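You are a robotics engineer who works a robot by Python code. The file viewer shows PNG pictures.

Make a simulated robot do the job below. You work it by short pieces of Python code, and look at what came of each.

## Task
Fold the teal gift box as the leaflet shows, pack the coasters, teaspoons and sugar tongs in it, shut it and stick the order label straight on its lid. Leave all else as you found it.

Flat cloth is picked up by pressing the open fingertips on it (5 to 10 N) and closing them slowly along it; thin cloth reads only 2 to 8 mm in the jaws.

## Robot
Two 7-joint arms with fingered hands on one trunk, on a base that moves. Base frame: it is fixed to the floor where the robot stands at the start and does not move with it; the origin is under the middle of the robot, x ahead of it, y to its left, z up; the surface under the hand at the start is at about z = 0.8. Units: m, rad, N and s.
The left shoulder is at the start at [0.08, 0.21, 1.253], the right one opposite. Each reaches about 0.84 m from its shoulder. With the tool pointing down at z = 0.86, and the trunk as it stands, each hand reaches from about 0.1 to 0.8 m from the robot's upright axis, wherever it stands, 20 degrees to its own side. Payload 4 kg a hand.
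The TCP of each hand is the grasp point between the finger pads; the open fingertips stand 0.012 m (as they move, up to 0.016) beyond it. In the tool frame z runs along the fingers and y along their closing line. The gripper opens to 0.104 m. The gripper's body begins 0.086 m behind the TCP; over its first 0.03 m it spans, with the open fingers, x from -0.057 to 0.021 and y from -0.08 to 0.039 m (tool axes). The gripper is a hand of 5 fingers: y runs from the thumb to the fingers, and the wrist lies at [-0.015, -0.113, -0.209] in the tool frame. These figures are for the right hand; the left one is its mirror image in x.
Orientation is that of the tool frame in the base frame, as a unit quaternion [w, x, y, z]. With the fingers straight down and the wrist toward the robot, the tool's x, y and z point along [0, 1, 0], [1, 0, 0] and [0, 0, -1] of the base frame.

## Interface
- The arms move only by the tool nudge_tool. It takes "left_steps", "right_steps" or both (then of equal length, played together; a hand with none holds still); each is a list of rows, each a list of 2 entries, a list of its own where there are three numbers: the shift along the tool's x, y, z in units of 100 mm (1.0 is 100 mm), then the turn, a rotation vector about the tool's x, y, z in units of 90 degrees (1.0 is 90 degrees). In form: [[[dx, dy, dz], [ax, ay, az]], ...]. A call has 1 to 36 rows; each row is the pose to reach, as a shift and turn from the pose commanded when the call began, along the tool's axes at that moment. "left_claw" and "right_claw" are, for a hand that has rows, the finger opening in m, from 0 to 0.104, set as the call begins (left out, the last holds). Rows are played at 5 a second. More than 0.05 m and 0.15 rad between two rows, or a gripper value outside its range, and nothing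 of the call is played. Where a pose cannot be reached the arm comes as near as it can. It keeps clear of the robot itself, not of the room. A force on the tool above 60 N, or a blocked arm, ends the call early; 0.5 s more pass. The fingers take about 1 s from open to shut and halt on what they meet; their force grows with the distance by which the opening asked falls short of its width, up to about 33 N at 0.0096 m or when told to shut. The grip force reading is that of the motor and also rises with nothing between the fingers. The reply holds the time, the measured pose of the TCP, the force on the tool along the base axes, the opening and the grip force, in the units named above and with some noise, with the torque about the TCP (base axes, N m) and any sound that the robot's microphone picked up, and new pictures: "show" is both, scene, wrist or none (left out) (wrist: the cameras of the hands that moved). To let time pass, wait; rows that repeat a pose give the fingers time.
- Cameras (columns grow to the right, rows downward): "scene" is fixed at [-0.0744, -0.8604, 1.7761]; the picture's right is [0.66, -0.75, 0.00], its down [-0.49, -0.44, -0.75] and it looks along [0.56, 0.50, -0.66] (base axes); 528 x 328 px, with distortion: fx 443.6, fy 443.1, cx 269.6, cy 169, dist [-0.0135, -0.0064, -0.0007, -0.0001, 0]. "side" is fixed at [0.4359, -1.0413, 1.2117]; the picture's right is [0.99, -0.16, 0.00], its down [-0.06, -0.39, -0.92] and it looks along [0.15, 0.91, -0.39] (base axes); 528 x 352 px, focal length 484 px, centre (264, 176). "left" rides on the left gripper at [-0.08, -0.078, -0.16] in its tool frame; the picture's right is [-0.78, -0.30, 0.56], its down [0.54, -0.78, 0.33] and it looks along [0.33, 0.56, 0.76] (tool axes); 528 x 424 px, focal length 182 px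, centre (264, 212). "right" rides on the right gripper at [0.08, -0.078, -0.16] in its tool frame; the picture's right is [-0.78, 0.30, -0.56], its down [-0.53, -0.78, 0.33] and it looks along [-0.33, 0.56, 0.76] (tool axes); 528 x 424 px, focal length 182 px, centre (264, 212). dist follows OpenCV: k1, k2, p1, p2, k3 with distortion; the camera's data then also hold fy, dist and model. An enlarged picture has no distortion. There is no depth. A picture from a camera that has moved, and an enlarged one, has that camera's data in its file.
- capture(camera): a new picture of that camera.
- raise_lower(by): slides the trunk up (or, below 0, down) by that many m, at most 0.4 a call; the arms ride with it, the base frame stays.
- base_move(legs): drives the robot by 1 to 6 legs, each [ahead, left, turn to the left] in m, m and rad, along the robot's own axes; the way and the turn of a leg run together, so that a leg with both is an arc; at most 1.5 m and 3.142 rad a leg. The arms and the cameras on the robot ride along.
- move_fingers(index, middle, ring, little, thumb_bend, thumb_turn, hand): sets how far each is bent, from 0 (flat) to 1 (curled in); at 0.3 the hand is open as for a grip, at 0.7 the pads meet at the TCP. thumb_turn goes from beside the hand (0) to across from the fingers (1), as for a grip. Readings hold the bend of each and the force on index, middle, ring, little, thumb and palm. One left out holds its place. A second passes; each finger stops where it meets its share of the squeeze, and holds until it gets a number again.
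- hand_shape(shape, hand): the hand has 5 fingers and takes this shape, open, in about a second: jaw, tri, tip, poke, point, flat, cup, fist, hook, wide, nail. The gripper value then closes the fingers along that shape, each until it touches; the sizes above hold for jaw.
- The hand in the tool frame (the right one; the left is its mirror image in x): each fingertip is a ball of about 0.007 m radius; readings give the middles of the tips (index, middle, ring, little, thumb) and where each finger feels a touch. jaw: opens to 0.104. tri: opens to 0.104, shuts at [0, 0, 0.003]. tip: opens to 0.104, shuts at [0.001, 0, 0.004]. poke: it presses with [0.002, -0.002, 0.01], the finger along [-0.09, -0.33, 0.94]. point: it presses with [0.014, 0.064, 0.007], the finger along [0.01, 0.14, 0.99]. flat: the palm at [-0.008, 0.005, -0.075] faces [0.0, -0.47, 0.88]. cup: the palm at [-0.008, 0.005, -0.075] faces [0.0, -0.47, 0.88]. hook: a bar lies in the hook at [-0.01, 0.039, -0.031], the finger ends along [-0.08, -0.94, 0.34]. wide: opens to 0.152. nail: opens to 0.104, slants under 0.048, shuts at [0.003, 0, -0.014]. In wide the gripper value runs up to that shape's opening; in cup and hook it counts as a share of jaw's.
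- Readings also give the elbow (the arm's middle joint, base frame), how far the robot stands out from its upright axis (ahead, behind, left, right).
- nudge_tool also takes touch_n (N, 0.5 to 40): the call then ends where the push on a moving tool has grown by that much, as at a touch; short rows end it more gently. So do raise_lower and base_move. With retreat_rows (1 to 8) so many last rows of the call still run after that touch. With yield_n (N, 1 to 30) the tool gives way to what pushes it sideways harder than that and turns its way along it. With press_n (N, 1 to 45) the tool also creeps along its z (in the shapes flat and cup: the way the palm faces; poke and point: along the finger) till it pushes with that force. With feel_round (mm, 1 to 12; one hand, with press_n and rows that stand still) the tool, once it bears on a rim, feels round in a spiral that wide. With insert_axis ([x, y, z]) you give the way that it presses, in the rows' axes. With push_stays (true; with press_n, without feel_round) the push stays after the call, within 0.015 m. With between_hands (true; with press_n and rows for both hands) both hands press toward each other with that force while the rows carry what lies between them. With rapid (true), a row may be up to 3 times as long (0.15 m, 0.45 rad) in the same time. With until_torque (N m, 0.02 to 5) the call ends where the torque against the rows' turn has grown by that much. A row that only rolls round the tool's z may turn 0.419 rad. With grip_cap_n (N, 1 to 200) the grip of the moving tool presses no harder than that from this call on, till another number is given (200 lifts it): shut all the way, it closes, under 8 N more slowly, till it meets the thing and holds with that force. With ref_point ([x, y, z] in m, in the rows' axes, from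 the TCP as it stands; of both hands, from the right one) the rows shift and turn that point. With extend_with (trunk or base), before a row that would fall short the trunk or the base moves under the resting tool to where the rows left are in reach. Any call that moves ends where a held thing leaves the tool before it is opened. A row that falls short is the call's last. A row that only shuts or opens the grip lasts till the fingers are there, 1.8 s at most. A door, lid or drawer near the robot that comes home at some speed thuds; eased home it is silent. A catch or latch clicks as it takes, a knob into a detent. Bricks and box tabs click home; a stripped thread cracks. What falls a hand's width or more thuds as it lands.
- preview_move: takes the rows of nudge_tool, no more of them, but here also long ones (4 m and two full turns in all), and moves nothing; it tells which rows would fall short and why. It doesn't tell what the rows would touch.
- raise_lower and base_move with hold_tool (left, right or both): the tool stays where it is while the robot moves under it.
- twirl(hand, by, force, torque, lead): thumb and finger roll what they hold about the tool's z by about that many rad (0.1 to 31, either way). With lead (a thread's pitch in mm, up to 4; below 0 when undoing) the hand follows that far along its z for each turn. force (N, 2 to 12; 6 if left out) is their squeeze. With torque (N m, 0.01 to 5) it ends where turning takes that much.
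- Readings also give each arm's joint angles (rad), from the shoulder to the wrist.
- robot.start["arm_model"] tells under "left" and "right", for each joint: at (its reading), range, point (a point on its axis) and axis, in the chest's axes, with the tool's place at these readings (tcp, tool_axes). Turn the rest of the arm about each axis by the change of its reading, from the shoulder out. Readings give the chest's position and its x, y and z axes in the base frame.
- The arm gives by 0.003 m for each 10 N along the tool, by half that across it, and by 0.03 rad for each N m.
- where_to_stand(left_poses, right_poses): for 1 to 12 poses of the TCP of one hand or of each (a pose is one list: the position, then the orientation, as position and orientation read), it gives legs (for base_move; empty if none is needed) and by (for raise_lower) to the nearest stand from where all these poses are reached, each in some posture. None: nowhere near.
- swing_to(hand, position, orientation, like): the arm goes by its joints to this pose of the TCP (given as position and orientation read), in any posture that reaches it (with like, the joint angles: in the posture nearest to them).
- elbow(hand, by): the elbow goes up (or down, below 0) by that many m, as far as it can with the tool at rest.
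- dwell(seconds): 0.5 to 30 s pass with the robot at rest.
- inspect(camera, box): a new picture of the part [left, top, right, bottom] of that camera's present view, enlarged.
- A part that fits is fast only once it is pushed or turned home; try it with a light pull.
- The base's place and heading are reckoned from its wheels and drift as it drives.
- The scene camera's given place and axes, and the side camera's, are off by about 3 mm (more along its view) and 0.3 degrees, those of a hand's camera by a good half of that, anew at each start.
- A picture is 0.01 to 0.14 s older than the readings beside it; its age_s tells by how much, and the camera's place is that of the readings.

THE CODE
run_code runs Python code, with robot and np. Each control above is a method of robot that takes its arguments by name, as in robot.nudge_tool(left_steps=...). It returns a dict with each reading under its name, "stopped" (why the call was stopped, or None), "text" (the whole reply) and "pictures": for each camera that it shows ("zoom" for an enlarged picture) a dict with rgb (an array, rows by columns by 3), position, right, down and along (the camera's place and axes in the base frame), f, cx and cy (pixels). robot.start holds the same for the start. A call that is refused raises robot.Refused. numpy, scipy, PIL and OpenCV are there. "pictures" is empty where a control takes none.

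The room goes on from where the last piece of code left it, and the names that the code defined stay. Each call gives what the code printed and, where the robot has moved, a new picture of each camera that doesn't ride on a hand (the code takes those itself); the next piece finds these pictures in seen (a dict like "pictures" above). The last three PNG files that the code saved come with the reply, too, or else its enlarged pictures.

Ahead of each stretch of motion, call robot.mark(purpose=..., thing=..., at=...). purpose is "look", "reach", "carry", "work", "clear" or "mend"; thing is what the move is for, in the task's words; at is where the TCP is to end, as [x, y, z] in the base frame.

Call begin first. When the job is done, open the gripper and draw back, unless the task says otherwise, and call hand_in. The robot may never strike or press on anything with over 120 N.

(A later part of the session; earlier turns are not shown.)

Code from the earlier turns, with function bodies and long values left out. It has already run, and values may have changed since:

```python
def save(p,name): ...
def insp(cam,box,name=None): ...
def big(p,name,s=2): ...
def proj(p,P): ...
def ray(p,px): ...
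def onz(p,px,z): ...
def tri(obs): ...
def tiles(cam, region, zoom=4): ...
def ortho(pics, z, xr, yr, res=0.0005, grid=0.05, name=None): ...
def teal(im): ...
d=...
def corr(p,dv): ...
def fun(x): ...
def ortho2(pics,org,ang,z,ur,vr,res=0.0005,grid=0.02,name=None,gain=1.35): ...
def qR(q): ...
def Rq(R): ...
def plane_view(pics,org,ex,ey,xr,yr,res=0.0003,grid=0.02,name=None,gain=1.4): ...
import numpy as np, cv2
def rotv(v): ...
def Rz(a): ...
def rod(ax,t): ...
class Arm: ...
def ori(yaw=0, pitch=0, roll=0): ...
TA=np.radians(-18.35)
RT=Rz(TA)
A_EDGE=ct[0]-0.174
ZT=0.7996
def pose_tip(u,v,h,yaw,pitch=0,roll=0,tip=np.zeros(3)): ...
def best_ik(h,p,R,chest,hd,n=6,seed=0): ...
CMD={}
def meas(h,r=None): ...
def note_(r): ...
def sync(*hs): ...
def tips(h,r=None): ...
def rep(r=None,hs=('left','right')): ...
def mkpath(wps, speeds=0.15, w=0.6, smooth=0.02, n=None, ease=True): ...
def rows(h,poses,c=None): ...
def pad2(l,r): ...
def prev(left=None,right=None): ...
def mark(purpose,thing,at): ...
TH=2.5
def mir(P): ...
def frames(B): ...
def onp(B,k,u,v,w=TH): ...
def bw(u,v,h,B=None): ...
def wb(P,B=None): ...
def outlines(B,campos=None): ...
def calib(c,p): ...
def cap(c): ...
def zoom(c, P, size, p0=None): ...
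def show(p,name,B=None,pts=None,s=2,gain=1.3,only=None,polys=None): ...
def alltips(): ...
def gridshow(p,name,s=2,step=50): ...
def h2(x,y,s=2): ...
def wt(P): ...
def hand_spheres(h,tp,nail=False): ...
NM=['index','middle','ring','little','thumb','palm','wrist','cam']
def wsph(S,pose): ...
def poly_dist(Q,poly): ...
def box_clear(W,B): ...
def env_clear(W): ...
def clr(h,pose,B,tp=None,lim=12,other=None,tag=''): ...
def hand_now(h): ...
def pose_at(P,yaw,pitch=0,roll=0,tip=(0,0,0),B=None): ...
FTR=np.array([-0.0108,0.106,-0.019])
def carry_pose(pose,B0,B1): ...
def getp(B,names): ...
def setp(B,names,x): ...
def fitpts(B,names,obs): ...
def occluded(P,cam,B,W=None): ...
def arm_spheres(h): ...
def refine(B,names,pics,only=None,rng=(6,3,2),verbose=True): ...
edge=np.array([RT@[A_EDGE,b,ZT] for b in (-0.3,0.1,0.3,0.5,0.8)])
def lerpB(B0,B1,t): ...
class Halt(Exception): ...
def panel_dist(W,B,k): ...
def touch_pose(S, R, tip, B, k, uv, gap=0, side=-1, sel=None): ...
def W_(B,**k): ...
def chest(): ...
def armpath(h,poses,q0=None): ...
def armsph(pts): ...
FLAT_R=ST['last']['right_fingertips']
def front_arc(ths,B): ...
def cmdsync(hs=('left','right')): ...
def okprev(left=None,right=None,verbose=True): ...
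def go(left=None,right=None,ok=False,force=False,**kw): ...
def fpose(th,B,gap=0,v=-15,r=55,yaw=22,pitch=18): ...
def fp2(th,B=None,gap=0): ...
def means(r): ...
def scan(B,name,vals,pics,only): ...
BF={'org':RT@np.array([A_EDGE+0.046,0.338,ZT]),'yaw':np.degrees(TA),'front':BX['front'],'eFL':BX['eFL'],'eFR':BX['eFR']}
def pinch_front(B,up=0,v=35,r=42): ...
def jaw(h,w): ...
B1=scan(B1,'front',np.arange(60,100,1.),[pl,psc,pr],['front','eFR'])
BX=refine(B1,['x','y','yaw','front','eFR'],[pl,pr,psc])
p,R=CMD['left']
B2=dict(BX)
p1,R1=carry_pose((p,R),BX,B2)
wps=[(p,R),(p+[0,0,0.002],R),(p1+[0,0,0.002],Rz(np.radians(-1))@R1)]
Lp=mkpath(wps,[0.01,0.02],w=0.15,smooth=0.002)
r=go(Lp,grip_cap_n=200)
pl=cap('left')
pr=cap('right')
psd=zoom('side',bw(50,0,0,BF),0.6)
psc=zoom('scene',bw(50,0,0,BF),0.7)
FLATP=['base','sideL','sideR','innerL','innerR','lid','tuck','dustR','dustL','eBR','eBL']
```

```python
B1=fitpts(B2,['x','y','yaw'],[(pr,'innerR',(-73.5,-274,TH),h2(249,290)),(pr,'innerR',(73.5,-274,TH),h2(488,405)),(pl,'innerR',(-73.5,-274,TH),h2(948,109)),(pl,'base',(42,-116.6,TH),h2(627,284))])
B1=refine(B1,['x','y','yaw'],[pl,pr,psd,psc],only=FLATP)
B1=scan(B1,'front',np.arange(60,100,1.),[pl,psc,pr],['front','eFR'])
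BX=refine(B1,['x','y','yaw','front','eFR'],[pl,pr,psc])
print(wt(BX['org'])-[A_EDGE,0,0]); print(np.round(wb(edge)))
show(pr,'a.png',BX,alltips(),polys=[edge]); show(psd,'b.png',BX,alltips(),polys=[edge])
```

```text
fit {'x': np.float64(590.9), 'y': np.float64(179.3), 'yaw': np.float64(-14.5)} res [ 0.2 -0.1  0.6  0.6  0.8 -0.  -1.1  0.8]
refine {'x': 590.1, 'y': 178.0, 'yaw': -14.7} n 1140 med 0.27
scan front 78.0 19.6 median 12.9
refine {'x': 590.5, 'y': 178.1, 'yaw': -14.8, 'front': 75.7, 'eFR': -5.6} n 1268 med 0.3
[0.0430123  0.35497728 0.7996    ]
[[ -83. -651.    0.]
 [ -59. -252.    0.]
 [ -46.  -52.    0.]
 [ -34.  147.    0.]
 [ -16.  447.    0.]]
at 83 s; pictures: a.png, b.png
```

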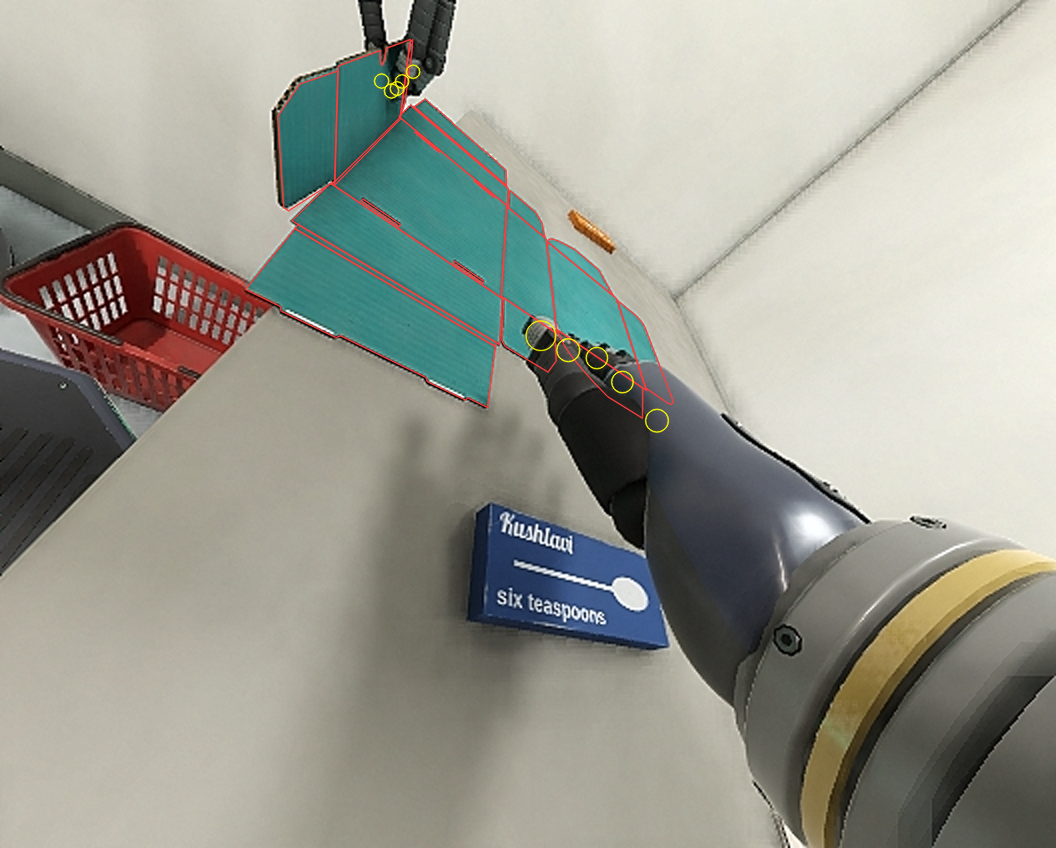

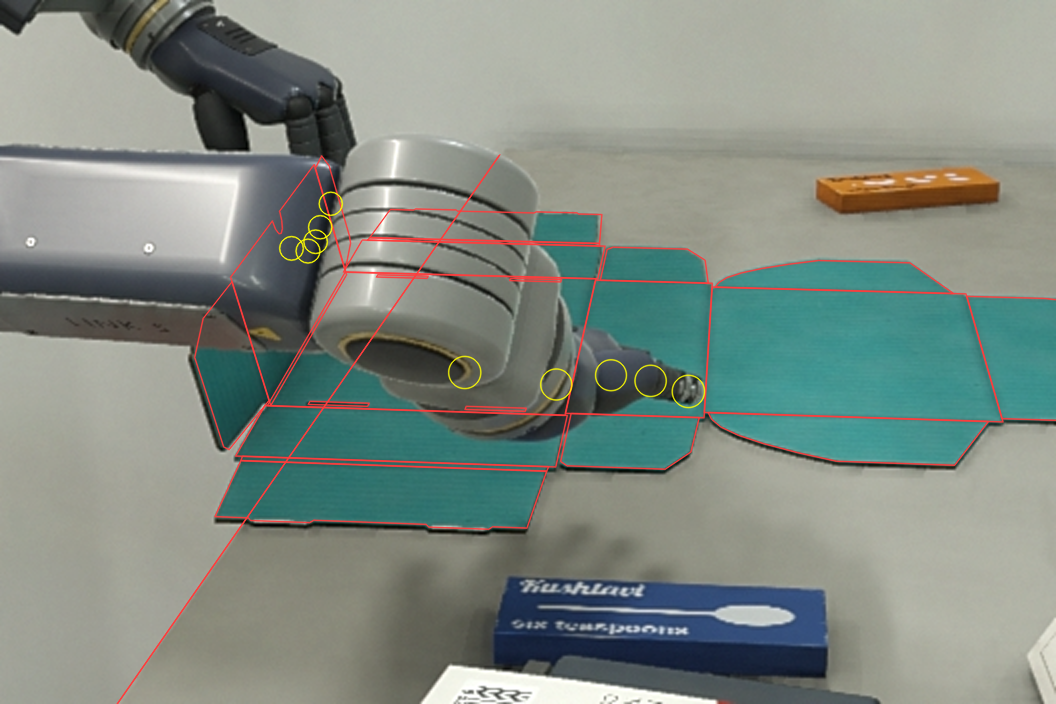

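```python
p,R=CMD['left']
B2=dict(BX); B2['yaw']=np.degrees(TA); B2['org']=RT@np.array([A_EDGE+0.044,0.356,ZT])
p1,R1=carry_pose((p,R),BX,B2); R1=Rz(np.radians(-1))@R1
piv=RT@np.array([A_EDGE,0.35,ZT]); axb=RT[:,1]
def tilt_pose(pose,t):
    Rt=rotv(-axb*np.radians(t)); return (piv+Rt@(pose[0]-piv),Rt@pose[1])
LEV0=(p1,R1)
Lp=mkpath([(p,R),LEV0]+[tilt_pose(LEV0,t) for t in (4,8,12,16)],0.02,w=0.2,smooth=0.002); print(len(Lp))
ent=pose_at((155,-232,16),85,19,0,FTR,B=B2)
Rr=mkpath([CMD['right'],ent],0.05,smooth=0.005,n=len(Lp))
Bt=W_(B2,tilt=16,tu=-44,back=-10,lid=-5)
clr('right',ent,Bt,lim=40); clr('left',Lp[-1],Bt,lim=5)
ar=armpath('right',Rr); print(np.round(wt(ar[-1][2][[3,5]]),3))
print(okprev(Lp,Rr))
```

```text
11
 holder:wrist -1 table:index 6 spoons:thumb 10 innerR:thumb 25
 front:index -3
[[ 0.353 -0.085  0.983]
 [ 0.641 -0.145  0.924]]
True
at 83 s; pictures: scene, side
```

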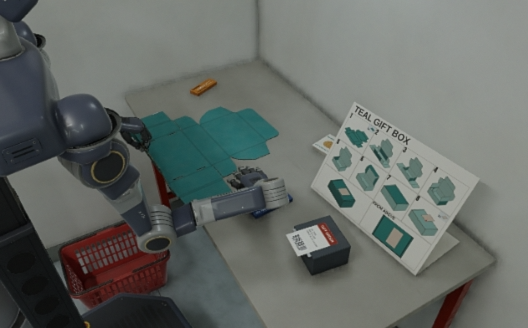

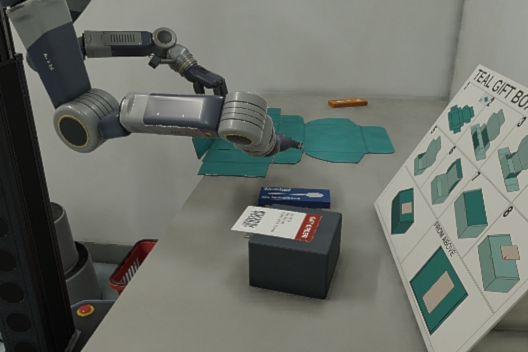

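```python
mark('work','teal gift box',Lp[-1][0])
r=go(Lp); means(r)
pl=cap('left'); pr=cap('right'); psd=zoom('side',bw(130,0,0,B2),0.55); psc=zoom('scene',bw(80,0,0,B2),0.7)
show(psd,'a.png',Bt,alltips(),polys=[edge]); show(pr,'b.png',Bt,alltips(),polys=[edge])
```

```text
left rows 11 err mm [0.9 0.6 2.5] deg [ 0.1 -0.2  0.2]
t 85.2 stopped None
  left p [0.5076 0.2477 0.8327] F [0.3, 0.5, 4.2] w 0.0 ff [25.5, 6.4, 2.2, 0.0, 32.9, 0.0] q [-0.2  -0.64  0.69  1.81  1.64 -0.87 -1.67]
  > left joints allow a turn about the tool's z of: [3.665, -0.873]
['left_touch: [[-0.0074, 0.005, 0.0046], [0.0107, 0.0005, 0.0032], [0.0246, -0.0056, -0.0015], -, [0.0004, -0.0001, 0.0023]]']
at 85 s; pictures: scene, side, a.png, b.png
```

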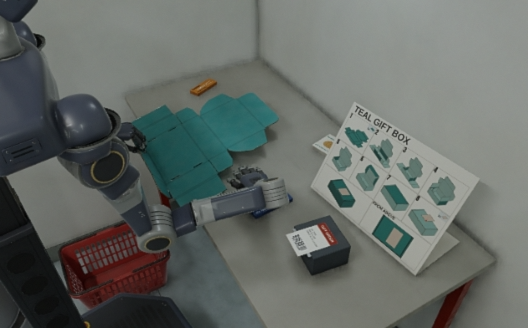

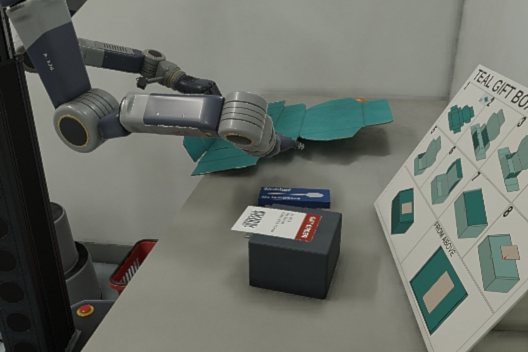

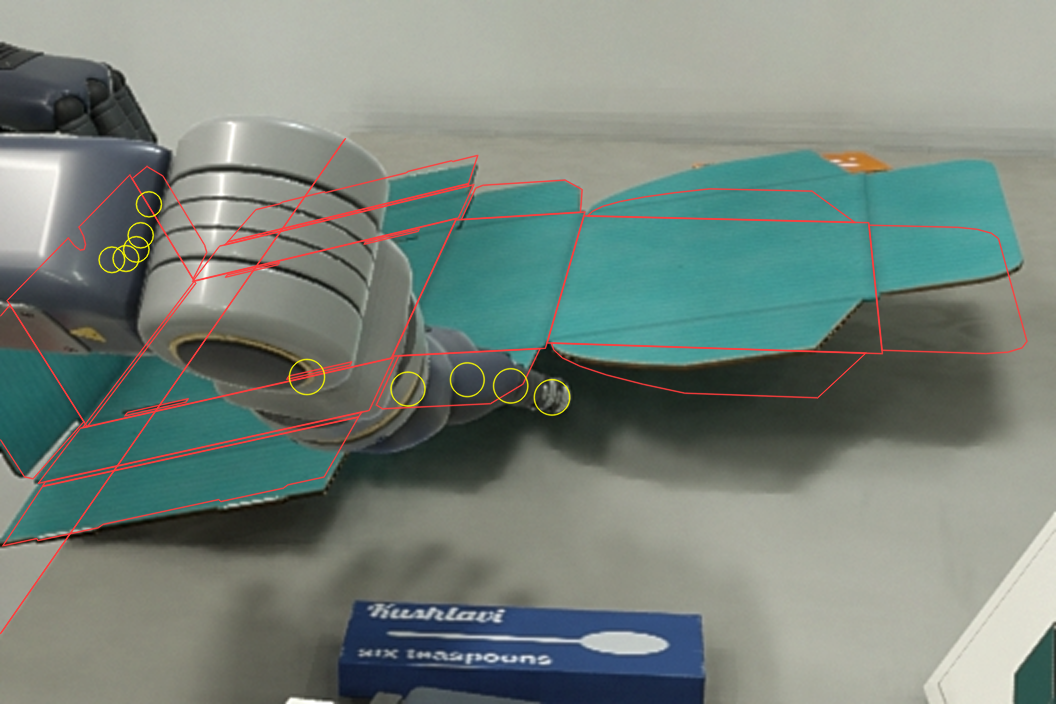

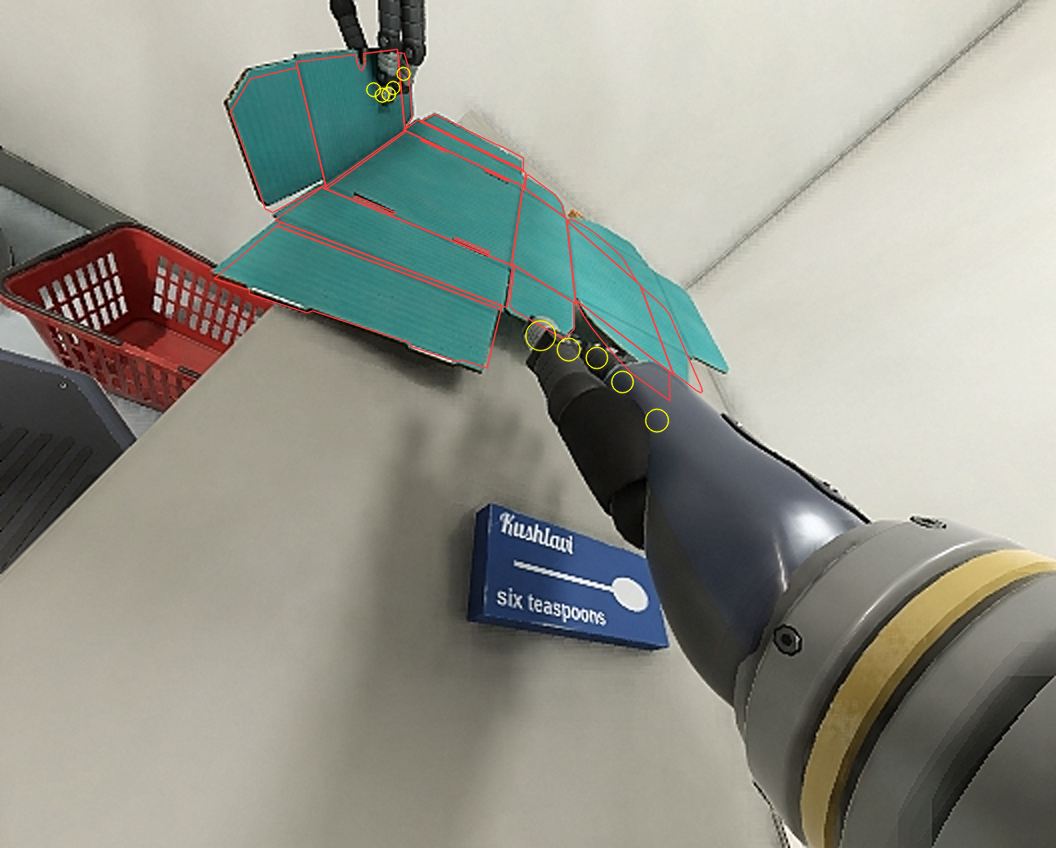

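```python
B1=scan(Bt,'lid',np.arange(-5,12,1.),[psd,psc,pr],['lid','tuck','dustR','dustL'])
B1=refine(B1,['x','y','yaw','tilt','back','lid','tuck','front','dustR','eBR','sideR','sideL'],[psd,psc,pr,pl],rng=(8,5,3,2))
BX=B1; print(wt(BX['org'])-[A_EDGE,0,0])
for k,uv in (('eBR',(86,-194)),('eBR',(134,-194)),('dustR',(200,-166)),('dustR',(277,-176)),('innerR',(73,-274))): print(k,np.round(wb(onp(BX,k,*uv,0))))
show(psd,'a.png',BX,alltips())
SR=hand_spheres('right',FLAT_R); WL=np.vstack([hand_now('left'),arm_spheres('left')])
wp=[pose_at((165,-222,24),84,13,0,FTR),pose_at((165,-195,15),84,14,0,FTR),pose_at((165,-160,14),85,17,0,FTR),pose_at((162,-125,14),86,19,0,FTR),pose_at((160,-90,14),88,19,0,FTR),pose_at((160,-60,14),90,19,0,FTR)]
for w_ in wp: clr('right',w_,BX,tp=FLAT_R,lim=20,tag=str(np.round(wb(w_[0]+w_[1]@FTR))))
print(okprev(None,mkpath([CMD['right']]+wp,0.08,smooth=0.005)))
```

```text
scan lid 7.0 13.8 median 9.9
refine {'x': 590.8, 'y': 179.6, 'yaw': -18.4, 'tilt': 13.0, 'back': -0.5, 'lid': -1.7, 'tuck': -0.5, 'front': 73.5, 'dustR': -0.3, 'eBR': 0.5, 'sideR': 0.3, 'sideL': 0.0} n 1509 med 0.26
[0.04276333 0.35647696 0.7996    ]
eBR [  82. -194.   30.]
eBR [ 129. -194.   40.]
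dustR [ 194. -166.   52.]
dustR [ 270. -176.   67.]
innerR [  70. -274.   27.]
[ 165. -222.   24.] table:index 16
[ 165. -195.   15.] table:index 7
[ 165. -160.   14.] eBR:index 3 table:index 6
[ 162. -125.   14.] eBR:index -7 table:index 5 dustR:ring 9
[160. -90.  14.] eBR:index -9 dustR:ring 1 back:index 2 table:index 5 lid:middle 11
[160. -60.  14.] eBR:palm -11 back:index -7 dustR:middle -7 lid:middle 0 table:index 5
True
at 85 s; pictures: scene, side, a.png
```

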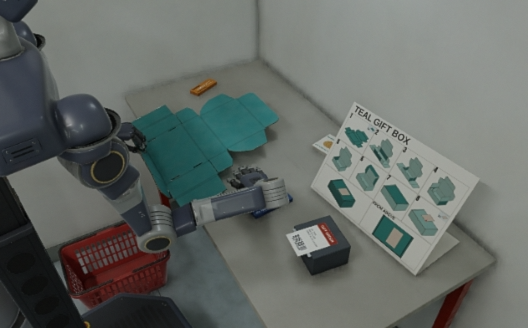

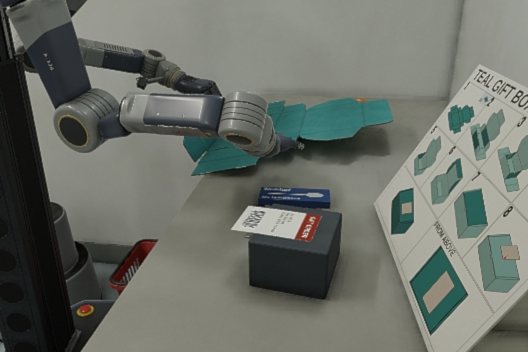

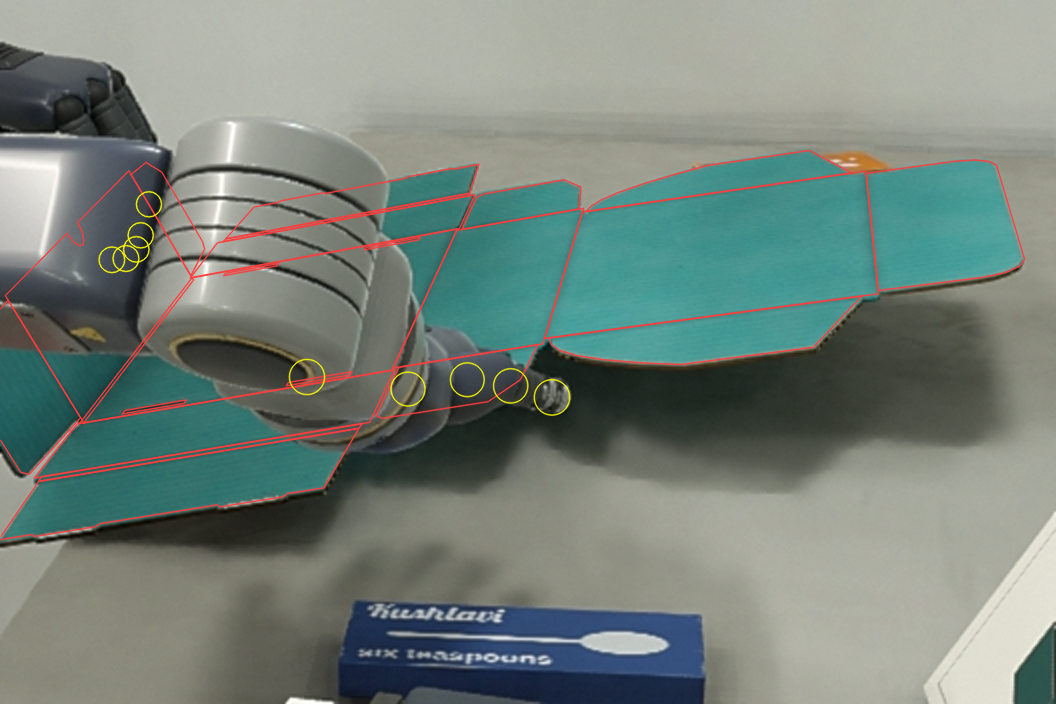

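```python
BL=W_(BX,tilt=0,back=0,lid=0,tuck=0,dustR=0,eBR=0,sideR=0,sideL=0,front=76)
WIDE_L=[[-0.0059,0.0824,-0.0145],[0.0109,0.0835,-0.0126],[0.0274,0.0839,-0.017],[0.046,0.0776,-0.0379],[-0.0001,-0.0835,-0.0159]]
SLw=hand_spheres('left',WIDE_L)
res_=[]
for yaw in (-60,-75,-90):
  for roll in (0,-10,-20):
    for v in (90,110,130,150):
      for u in (-15,-5,5):
        R=ori(BL['yaw']+yaw,1,roll); tp=np.array(WIDE_L)@R.T
        p=bw(u,v,0,BL); p[2]+=0.0025+0.008-np.sort(tp[:,2])[:2].mean()
        W=wsph(SLw,(p,R)); c=wb(p+tp,BL); low=np.argsort(tp[:4,2])[0]
        fr=min(panel_dist(W,BL,k)[0] for k in('front','eFL'))
        th=100
        while th<150:
            Bb=W_(BL,back=th,lid=3); d=min((panel_dist(W,Bb,k)[0],k) for k in('back','lid','tuck','dustL','eBL'))
            if d[0]<5: break
            th+=4
        res_.append((th,yaw,roll,u,v,round(fr),np.round(c[low,:2]),np.round(c[4,:2]),d[1],NM[panel_dist(W,Bb,d[1])[1]]))
for x_ in sorted([x_ for x_ in res_ if x_[5]>4 and (x_[6][0]+x_[7][0])/2>-20],key=lambda t:-t[0])[:25]: print(x_)
```

```text
(108, -75, 0, -15, 110, 44, array([17., 32.]), array([-37., 191.]), 'dustL', 'wrist')
(108, -75, 0, -15, 130, 48, array([17., 52.]), array([-37., 211.]), 'back', 'little')
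(108, -75, 0, -15, 150, 56, array([17., 72.]), array([-37., 231.]), 'back', 'little')
(108, -90, 0, -15, 150, 51, array([-4., 67.]), array([-15., 234.]), 'dustL', 'palm')
(104, -75, 0, -15, 90, 41, array([17., 12.]), array([-37., 171.]), 'dustL', 'wrist')
(104, -90, 0, -15, 130, 51, array([-4., 47.]), array([-15., 214.]), 'dustL', 'wrist')
(104, -90, 0, -5, 150, 61, array([ 6., 67.]), array([ -5., 234.]), 'dustL', 'palm')
(104, -90, -10, -15, 150, 54, array([-2., 67.]), array([-12., 234.]), 'eBL', 'palm')
(100, -60, 0, -15, 90, 21, array([36., 23.]), array([-57., 162.]), 'back', 'little')
(100, -60, 0, -5, 90, 30, array([46., 23.]), array([-47., 162.]), 'back', 'little')
(100, -60, 0, 5, 90, 40, array([56., 23.]), array([-37., 162.]), 'back', 'little')
(100, -60, 0, -15, 110, 23, array([36., 43.]), array([-57., 182.]), 'back', 'little')
(100, -60, 0, -5, 110, 33, array([46., 43.]), array([-47., 182.]), 'back', 'little')
(100, -60, 0, 5, 110, 43, array([56., 43.]), array([-37., 182.]), 'back', 'little')
(100, -60, 0, -15, 130, 26, array([36., 63.]), array([-57., 202.]), 'back', 'little')
(100, -60, 0, -5, 130, 36, array([46., 63.]), array([-47., 202.]), 'back', 'little')
(100, -60, 0, 5, 130, 45, array([56., 63.]), array([-37., 202.]), 'back', 'little')
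(100, -60, 0, -15, 150, 36, array([36., 83.]), array([-57., 222.]), 'back', 'little')
(100, -60, 0, -5, 150, 44, array([46., 83.]), array([-47., 222.]), 'back', 'little')
(100, -60, 0, 5, 150, 52, array([56., 83.]), array([-37., 222.]), 'eBL', 'little')
(100, -60, -10, -15, 90, 24, array([38., 24.]), array([-55., 164.]), 'back', 'little')
(100, -60, -10, -5, 90, 33, array([48., 24.]), array([-45., 164.]), 'back', 'little')
(100, -60, -10, 5, 90, 43, array([58., 24.]), array([-35., 164.]), 'back', 'palm')
(100, -60, -10, -15, 110, 26, array([38., 44.]), array([-55., 184.]), 'back', 'little')
(100, -60, -10, -5, 110, 36, array([48., 44.]), array([-45., 184.]), 'back', 'little')
at 85 s; pictures: none, as the robot has not moved
```

```python
res_=[]
for yaw in (-70,-85):
  for roll in (15,25,35):
    for v in (100,125,150):
      for u in (-15,-5,5):
        for pitch in np.arange(-4,6,0.5):
            R=ori(BL['yaw']+yaw,pitch,roll); tp=np.array(WIDE_L)@R.T
            if tp[:4,2].min()>tp[4,2]+0.001: break
        p=bw(u,v,0,BL)-np.r_[(tp[0,:2]+tp[4,:2])/2,0]; p[2]+=0.0025+0.008-tp[4,2]
        W=wsph(SLw,(p,R)); c=wb(p+tp,BL); low=np.argsort(tp[:4,2])[0]
        fr=min(panel_dist(W,BL,k)[0] for k in('front','eFL'))
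        th=100
        while th<150:
            Bb=W_(BL,back=th,lid=3); d=min((panel_dist(W,Bb,k)[0],k) for k in('back','lid','tuck','dustL','eBL'))
            if d[0]<4: break
            th+=3
        res_.append((th,yaw,roll,float(pitch),u,v,round(fr),np.round(c[low,:2]),np.round(c[4,:2]),d[1],NM[panel_dist(W,Bb,d[1])[1]]))
for x_ in sorted([x_ for x_ in res_ if x_[6]>4],key=lambda t:-t[0])[:25]: print(x_)
```

```text
(124, -85, 35, 2.0, -15, 100, 9, array([-10.,  17.]), array([-20., 183.]), 'lid', 'palm')
(124, -85, 35, 2.0, -15, 125, 13, array([-10.,  42.]), array([-20., 208.]), 'dustL', 'palm')
(124, -85, 35, 2.0, -15, 150, 17, array([-10.,  67.]), array([-20., 233.]), 'dustL', 'palm')
(121, -85, 25, 2.0, -15, 100, 25, array([-10.,  17.]), array([-20., 183.]), 'dustL', 'wrist')
(121, -85, 25, 2.0, -15, 125, 29, array([-10.,  42.]), array([-20., 208.]), 'dustL', 'palm')
(121, -85, 25, 2.0, -15, 150, 32, array([-10.,  67.]), array([-20., 233.]), 'dustL', 'palm')
(121, -85, 35, 2.0, -5, 100, 18, array([ 0., 17.]), array([-10., 183.]), 'lid', 'palm')
(121, -85, 35, 2.0, -5, 125, 22, array([ 0., 42.]), array([-10., 208.]), 'dustL', 'palm')
(121, -85, 35, 2.0, -5, 150, 25, array([ 0., 67.]), array([-10., 233.]), 'dustL', 'palm')
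(118, -70, 35, 2.0, -15, 125, 6, array([12., 46.]), array([-42., 204.]), 'back', 'little')
(118, -70, 35, 2.0, -15, 150, 9, array([12., 71.]), array([-42., 229.]), 'back', 'little')
(115, -70, 25, 2.0, -15, 100, 18, array([11., 21.]), array([-41., 179.]), 'back', 'little')
(115, -70, 25, 2.0, -15, 125, 22, array([11., 46.]), array([-41., 204.]), 'back', 'little')
(115, -70, 25, 2.0, -15, 150, 25, array([11., 71.]), array([-41., 229.]), 'back', 'little')
(115, -85, 15, 1.5, -15, 125, 43, array([-10.,  42.]), array([-20., 208.]), 'dustL', 'wrist')
(115, -85, 15, 1.5, -15, 150, 46, array([-10.,  67.]), array([-20., 233.]), 'dustL', 'palm')
(115, -85, 25, 2.0, -5, 100, 34, array([-0., 17.]), array([-10., 183.]), 'lid', 'palm')
(115, -85, 25, 2.0, -5, 125, 38, array([-0., 42.]), array([-10., 208.]), 'dustL', 'palm')
(115, -85, 25, 2.0, -5, 150, 41, array([-0., 67.]), array([-10., 233.]), 'dustL', 'palm')
(115, -85, 35, 2.0, 5, 100, 27, array([10., 17.]), array([ -0., 183.]), 'back', 'little')
(115, -85, 35, 2.0, 5, 125, 30, array([10., 42.]), array([ -0., 208.]), 'back', 'little')
(115, -85, 35, 2.0, 5, 150, 34, array([10., 67.]), array([ -0., 233.]), 'back', 'little')
(112, -85, 15, 1.5, -15, 100, 41, array([-10.,  17.]), array([-20., 183.]), 'dustL', 'wrist')
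(112, -85, 25, 2.0, 5, 100, 35, array([10., 17.]), array([  0., 183.]), 'lid', 'palm')
(112, -85, 25, 2.0, 5, 125, 41, array([10., 42.]), array([  0., 208.]), 'dustL', 'palm')
at 85 s; pictures: none, as the robot has not moved
```

```python
Bt=W_(BX,tilt=16)
wp=[pose_at((176,-222,26),84,13,0,FTR),pose_at((176,-195,17),84,14,0,FTR),pose_at((176,-160,16),85,17,0,FTR),pose_at((174,-125,16),86,19,0,FTR),pose_at((170,-90,16),88,19,0,FTR),pose_at((166,-62,16),90,19,0,FTR)]
for w_ in wp: clr('right',w_,Bt,tp=FLAT_R,lim=20,tag=str(np.round(wb(w_[0]+w_[1]@FTR))))
Rr=mkpath([CMD['right']]+wp,[0.07,0.06,0.06,0.06,0.06,0.05],smooth=0.005)
Lp=[tilt_pose(LEV0,t) for t in (17,18,19)]
print(len(Rr))
mark('reach','teal gift box',wp[-1][0])
r=go(Lp,Rr); means(r)
pl=cap('left'); pr=cap('right'); psd=zoom('side',bw(130,0,0),0.55); psc=zoom('scene',bw(80,0,0),0.7)
BX=refine(Bt,['x','y','yaw','tilt','back','lid','tuck','front','dustR','eBR'],[psd,psc,pr,pl],rng=(8,5,3,2))
show(psd,'a.png',BX,alltips()); show(pr,'b.png',BX,alltips())
```

```text
[ 176. -222.   26.] table:index 18
[ 176. -195.   17.] table:index 9
[ 176. -160.   16.] table:index 8 eBR:index 16
[ 174. -125.   16.] eBR:index 7 table:index 7 dustR:ring 16
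[170. -90.  16.] eBR:palm 1 dustR:index 7 table:index 7 back:index 9 lid:index 15
[166. -62.  16.] eBR:palm -6 dustR:palm -0 back:index 2 lid:index 3 table:index 7
22
left rows 22 err mm [ 0.7 -0.5  1.6] deg [-0.1  0.   0.3]
right rows 22 err mm [ 1.7 -1.3  0.9] deg [0.1 0.1 0.2]
t 90.7 stopped None
  left p [0.506  0.2471 0.8287] F [-1.0, 0.9, 2.7] w 0.0 ff [24.5, 5.9, 2.6, 0.0, 32.5, 0.2] q [-0.15 -0.64  0.66  1.77  1.73 -0.9  -1.79]
  right p [ 0.6904 -0.0188  0.764 ] F [0.3, -0.1, 0.1] w 0.0001 ff [0.0, 0.0, 0.0, 0.0, 0.0, 0.5] q [-0.29  0.75  0.44  0.47  0.75 -1.18 -1.79]
  > left joints allow a turn about the tool's z of: [4.014, -0.873]
  > right joints allow a turn about the tool's z of: [2.967, -0.175]
['left_touch: [[-0.0071, 0.0053, 0.0051], [0.0101, -0.0003, 0.0044], [0.025, -0.0041, -0.0008], -, [0.0006, -0.0003, 0.0018]]']
refine {'x': 589.2, 'y': 178.0, 'yaw': -18.9, 'tilt': 16.9, 'back': 0.1, 'lid': -2.9, 'tuck': 0.7, 'front': 77.6, 'dustR': -0.8, 'eBR': 1.4} n 1264 med 0.32
at 91 s; pictures: scene, side, a.png, b.png
```

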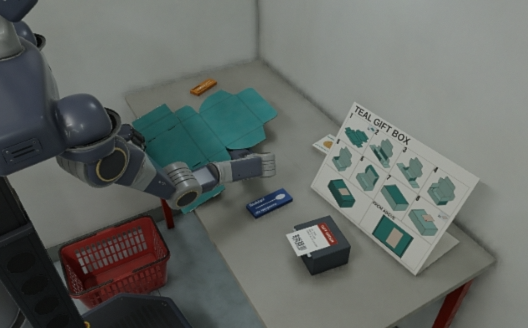

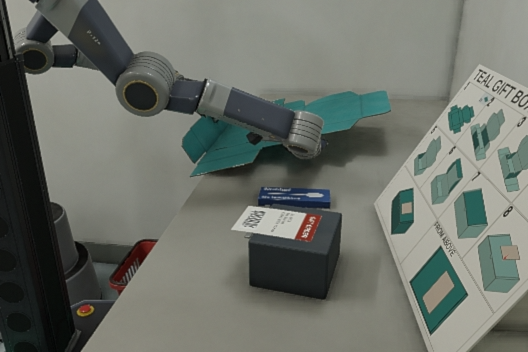

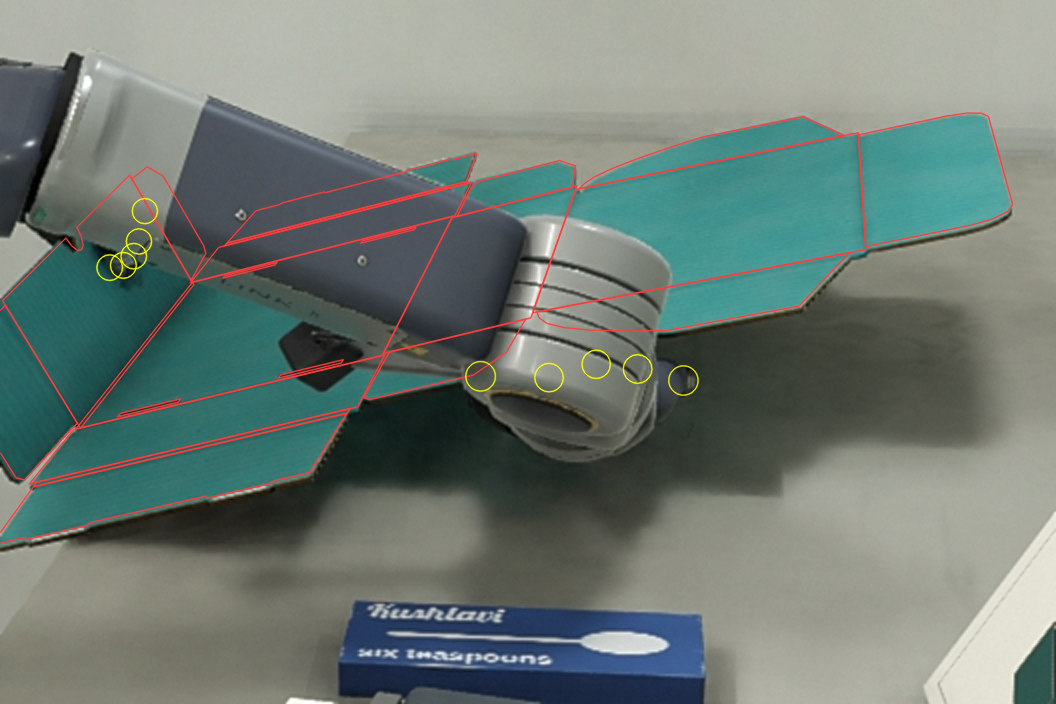

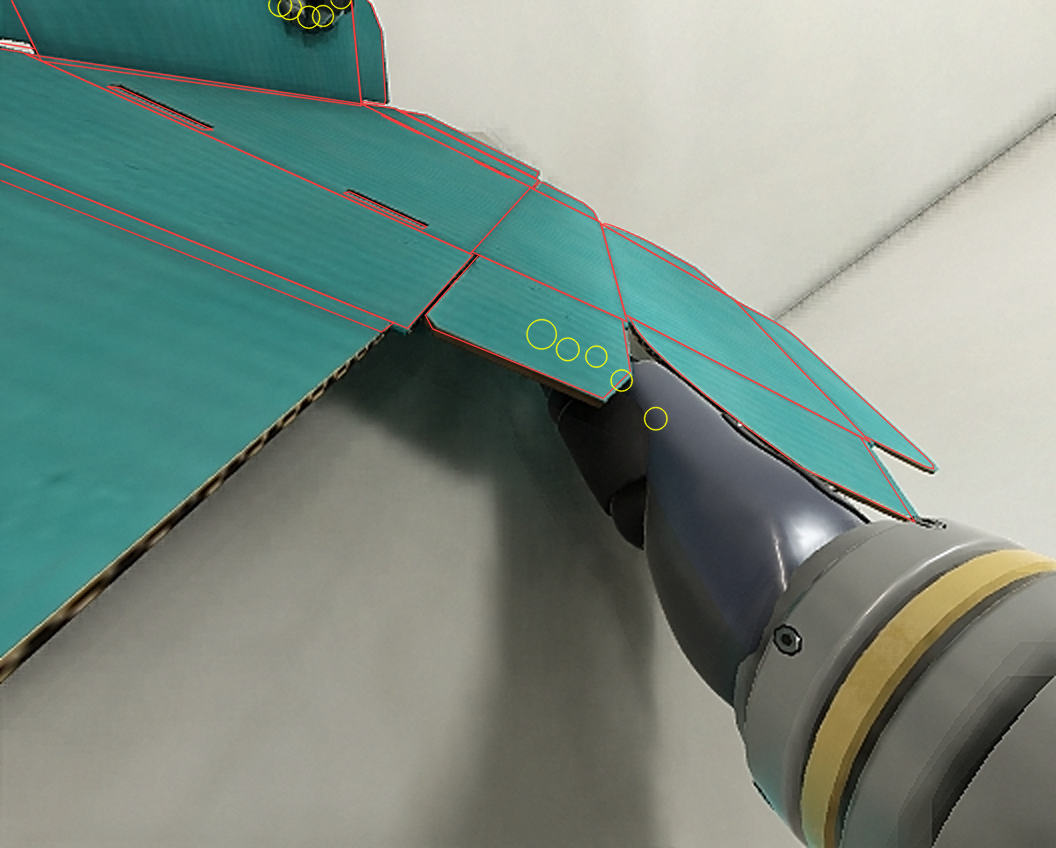

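```python
Lp=[tilt_pose(LEV0,t) for t in (17.5,16,15)]
mark('clear','teal gift box',Lp[-1][0])
r=go(Lp); means(r)
r=go([Lp[-1]]*2,left_claw=0.03); means(r)
pl=cap('left'); pr=cap('right'); psd=zoom('side',bw(130,0,0),0.55); psc=zoom('scene',bw(80,0,0),0.7)
B1=refine(BX,['x','y','yaw','tilt','back','lid','tuck','front','dustR','eBR'],[psd,psc,pr,pl],rng=(8,5,3,2))
show(psd,'a.png',B1,alltips()); show(pl,'b.png',B1,alltips())
```

```text
left rows 3 err mm [ 0.2 -0.7  0.4] deg [-0.1 -0.1  0.4]
t 91.8 stopped None
  left p [0.5075 0.2463 0.8316] F [-0.2, 0.3, 0.8] w 0.0 ff [23.8, 5.4, 2.4, 0.1, 32.2, 0.1] q [-0.22 -0.65  0.69  1.82  1.63 -0.86 -1.64]
  > left joints allow a turn about the tool's z of: [3.665, -0.873]
['left_touch: [[-0.0067, 0.0053, 0.0048], [0.0101, 0.0002, 0.0041], [0.0246, -0.005, -0.0012], -, [0.0007, -0.0002, 0.0015]]']
left rows 2 err mm [ 0.4 -0.1 -0.9] deg [-0.1 -0.2  0.1]
t 93.3 stopped None
  left p [0.5077 0.2469 0.8303] F [0.3, -0.5, 0.5] w 0.0307 ff [0.0, 0.0, 0.1, 0.0, 0.0, 0.0] q [-0.22 -0.65  0.69  1.82  1.63 -0.86 -1.64]
  > left joints allow a turn about the tool's z of: [3.665, -0.873]
['left_mean force: [-0.15, 0.33, 0.17]', 'right_mean force: [-0.07, -0.5, -0.45]']
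refine {'x': 587.5, 'y': 175.9, 'yaw': -18.5, 'tilt': 18.9, 'back': -6.6, 'lid': -0.4, 'tuck': 2.5, 'front': 87.8, 'dustR': 2.8, 'eBR': 1.5} n 1010 med 0.47
at 93 s; pictures: scene, side, a.png, b.png
```

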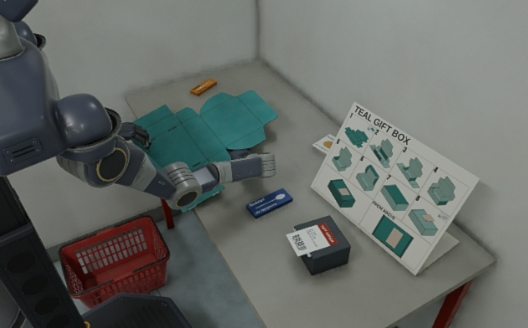

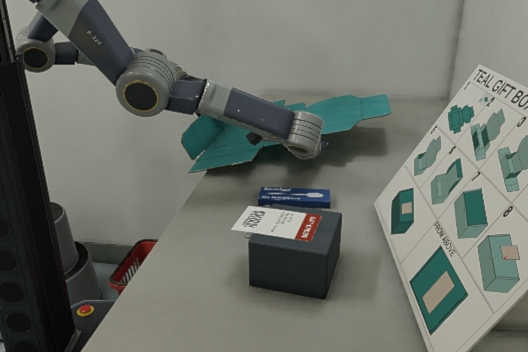

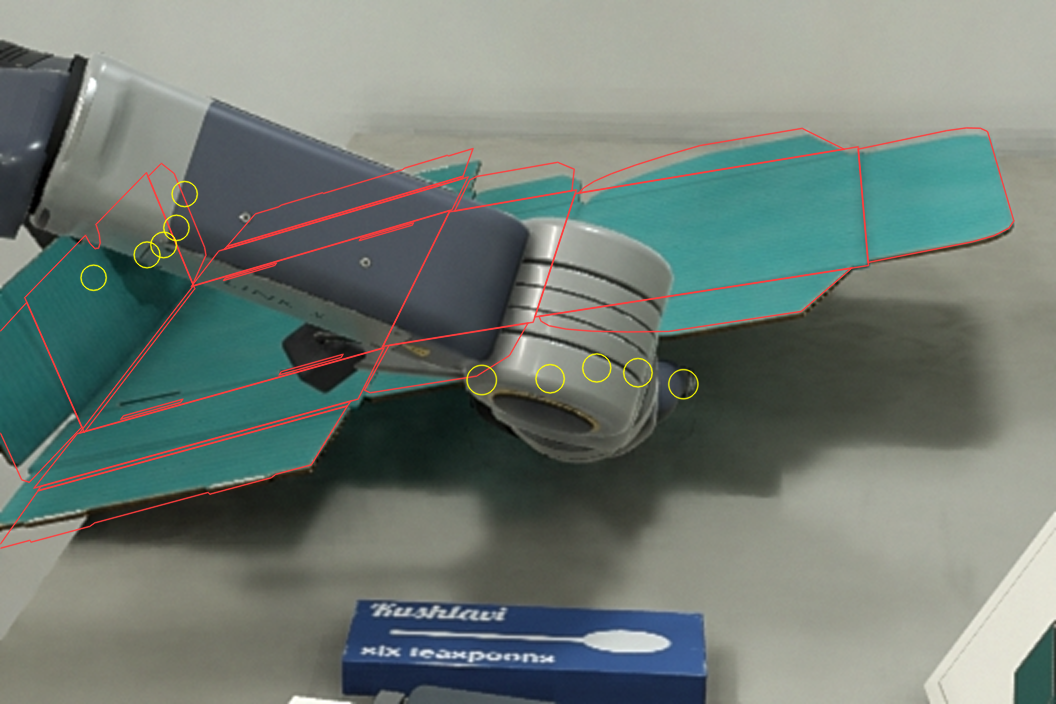

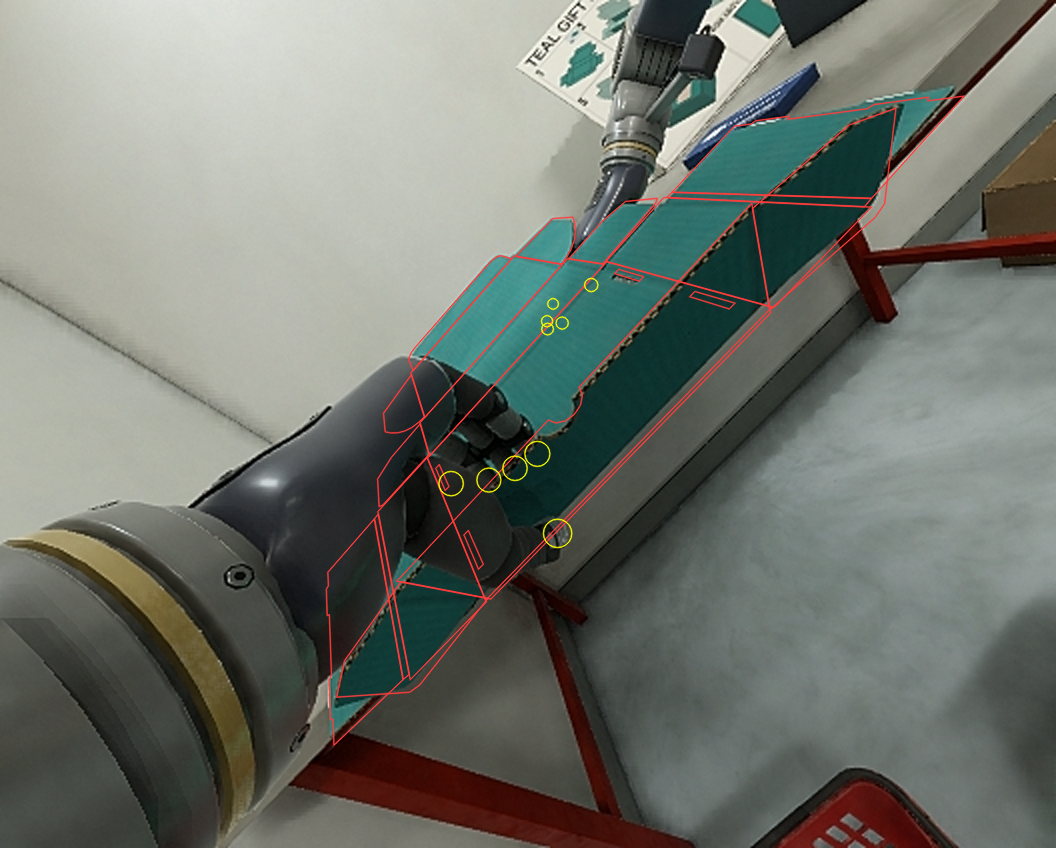

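```python
BL=W_(BX,tilt=0,back=0,lid=0,tuck=0,dustR=0,eBR=0,sideR=0,sideL=0,front=76); BL=setp(BL,['x','y','yaw'],[588.5,177.5,-18.6])
Btl=W_(BL,tilt=15,tu=-42)
def hold_pose(B,u,v,yaw,roll,pitch,dz):
    R=ori(B['yaw']+yaw,pitch,roll); tp=np.array(WIDE_L)@R.T
    p=bw(u,v,0,B)-np.r_[(tp[0,:2]+tp[4,:2])/2,0]; p[2]+=0.0025+0.0075-(tp[4,2]+tp[:4,2].min())/2+dz/1000
    return p,R
H=lambda dz: hold_pose(BL,-8,108,-85,30,1.5,dz)
p,R=CMD['left']
l1=(p-R[:,2]*0.04+[0,0,0.015],R); l2=hold_pose(BL,-25,85,-50,15,10,105); l3=hold_pose(BL,-5,108,-82,28,2,75)
Lp=mkpath([CMD['left'],l1,l2,l3,H(22)],[0.08,0.12,0.12,0.07],smooth=0.01); print(len(Lp))
for i,ps_ in enumerate(Lp): clr('left',ps_,Btl,tp=WIDE_L if i>4 else jaw('left',0.03+0.02*i),lim=12,tag=str(i))
print(np.round(wb(H(0)[0]+np.array(WIDE_L)@H(0)[1].T,BL)))
print(okprev(Lp+[H(10),H(-10)]))
```

```text
19
0 front:thumb 11
1 
2 
3 
4 
5 
6 
7 
8 
9 
10 
11 
12 
13 
14 
15 
16 
17 
18 base:index 11
[[ -3.  25.  10.]
 [ 13.  26.  17.]
 [ 25.  27.  29.]
 [ 30.  34.  56.]
 [-13. 191.  10.]]
True
at 93 s; pictures: scene, side
```

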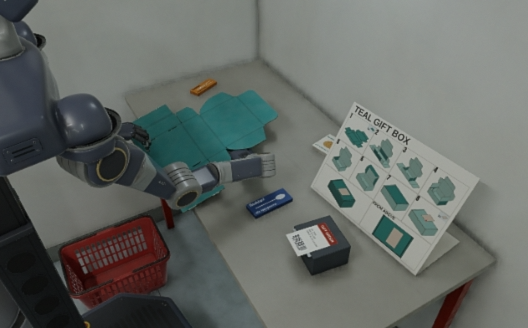

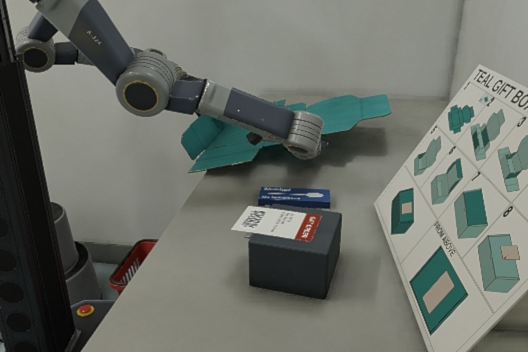

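```python
Lp=mkpath([CMD['left'],l1,l2,l3,H(20),H(-7)],[0.08,0.12,0.12,0.08,0.025],smooth=0.008); print(len(Lp))
mark('reach','teal gift box',Lp[-1][0])
r=go(Lp,left_claw=0.152); means(r); rep(r,['right']); print(r['left_fingertips'])
pl=cap('left'); pr=cap('right'); psd=zoom('side',bw(130,0,0),0.55); psc=zoom('scene',bw(80,0,0),0.7)
B1=W_(BL,back=25,eBR=15)
show(psd,'a.png',B1,alltips()); show(pr,'b.png',B1,alltips()); show(pl,'c.png',B1,alltips())
```

```text
24
left rows 24 err mm [0.2 0.7 8.1] deg [-0.2  0.1  0.1]
t 98.6 stopped None
  left p [0.6253 0.2799 0.7991] F [-3.1, 2.4, 21.8] w 0.1519 ff [10.7, 0.1, 0.0, 0.0, 11.2, 0.1] q [-1.58 -0.68  1.66  1.29  1.53 -1.25 -2.25]
  > left joints allow a turn about the tool's z of: [0.698, -1.745]
['left_touch: [[-0.0065, 0.0896, -0.0114], -, -, -, [0.0005, -0.0841, -0.0121]]', 'right_touch: [[0.0181, 0.0378, -0.0766], -, -, -, [0.0421, 0.0566, -0.054]]']
t 98.6 stopped None
  right p [ 0.6893 -0.019   0.7615] F [0.7, -1.0, -5.6] w 0.0001 ff [1.0, 0.0, 0.0, 0.0, 1.3, 3.4] q [-0.28  0.75  0.44  0.45  0.75 -1.17 -1.8 ]
  > left joints allow a turn about the tool's z of: [0.698, -1.745]
[[-0.0038, 0.0852, -0.0151], [0.0103, 0.0839, -0.0146], [0.0269, 0.0821, -0.017], [0.0449, 0.0766, -0.0362], [0.0031, -0.0835, -0.0166]]
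at 99 s; pictures: scene, side, a.png, b.png, c.png
```

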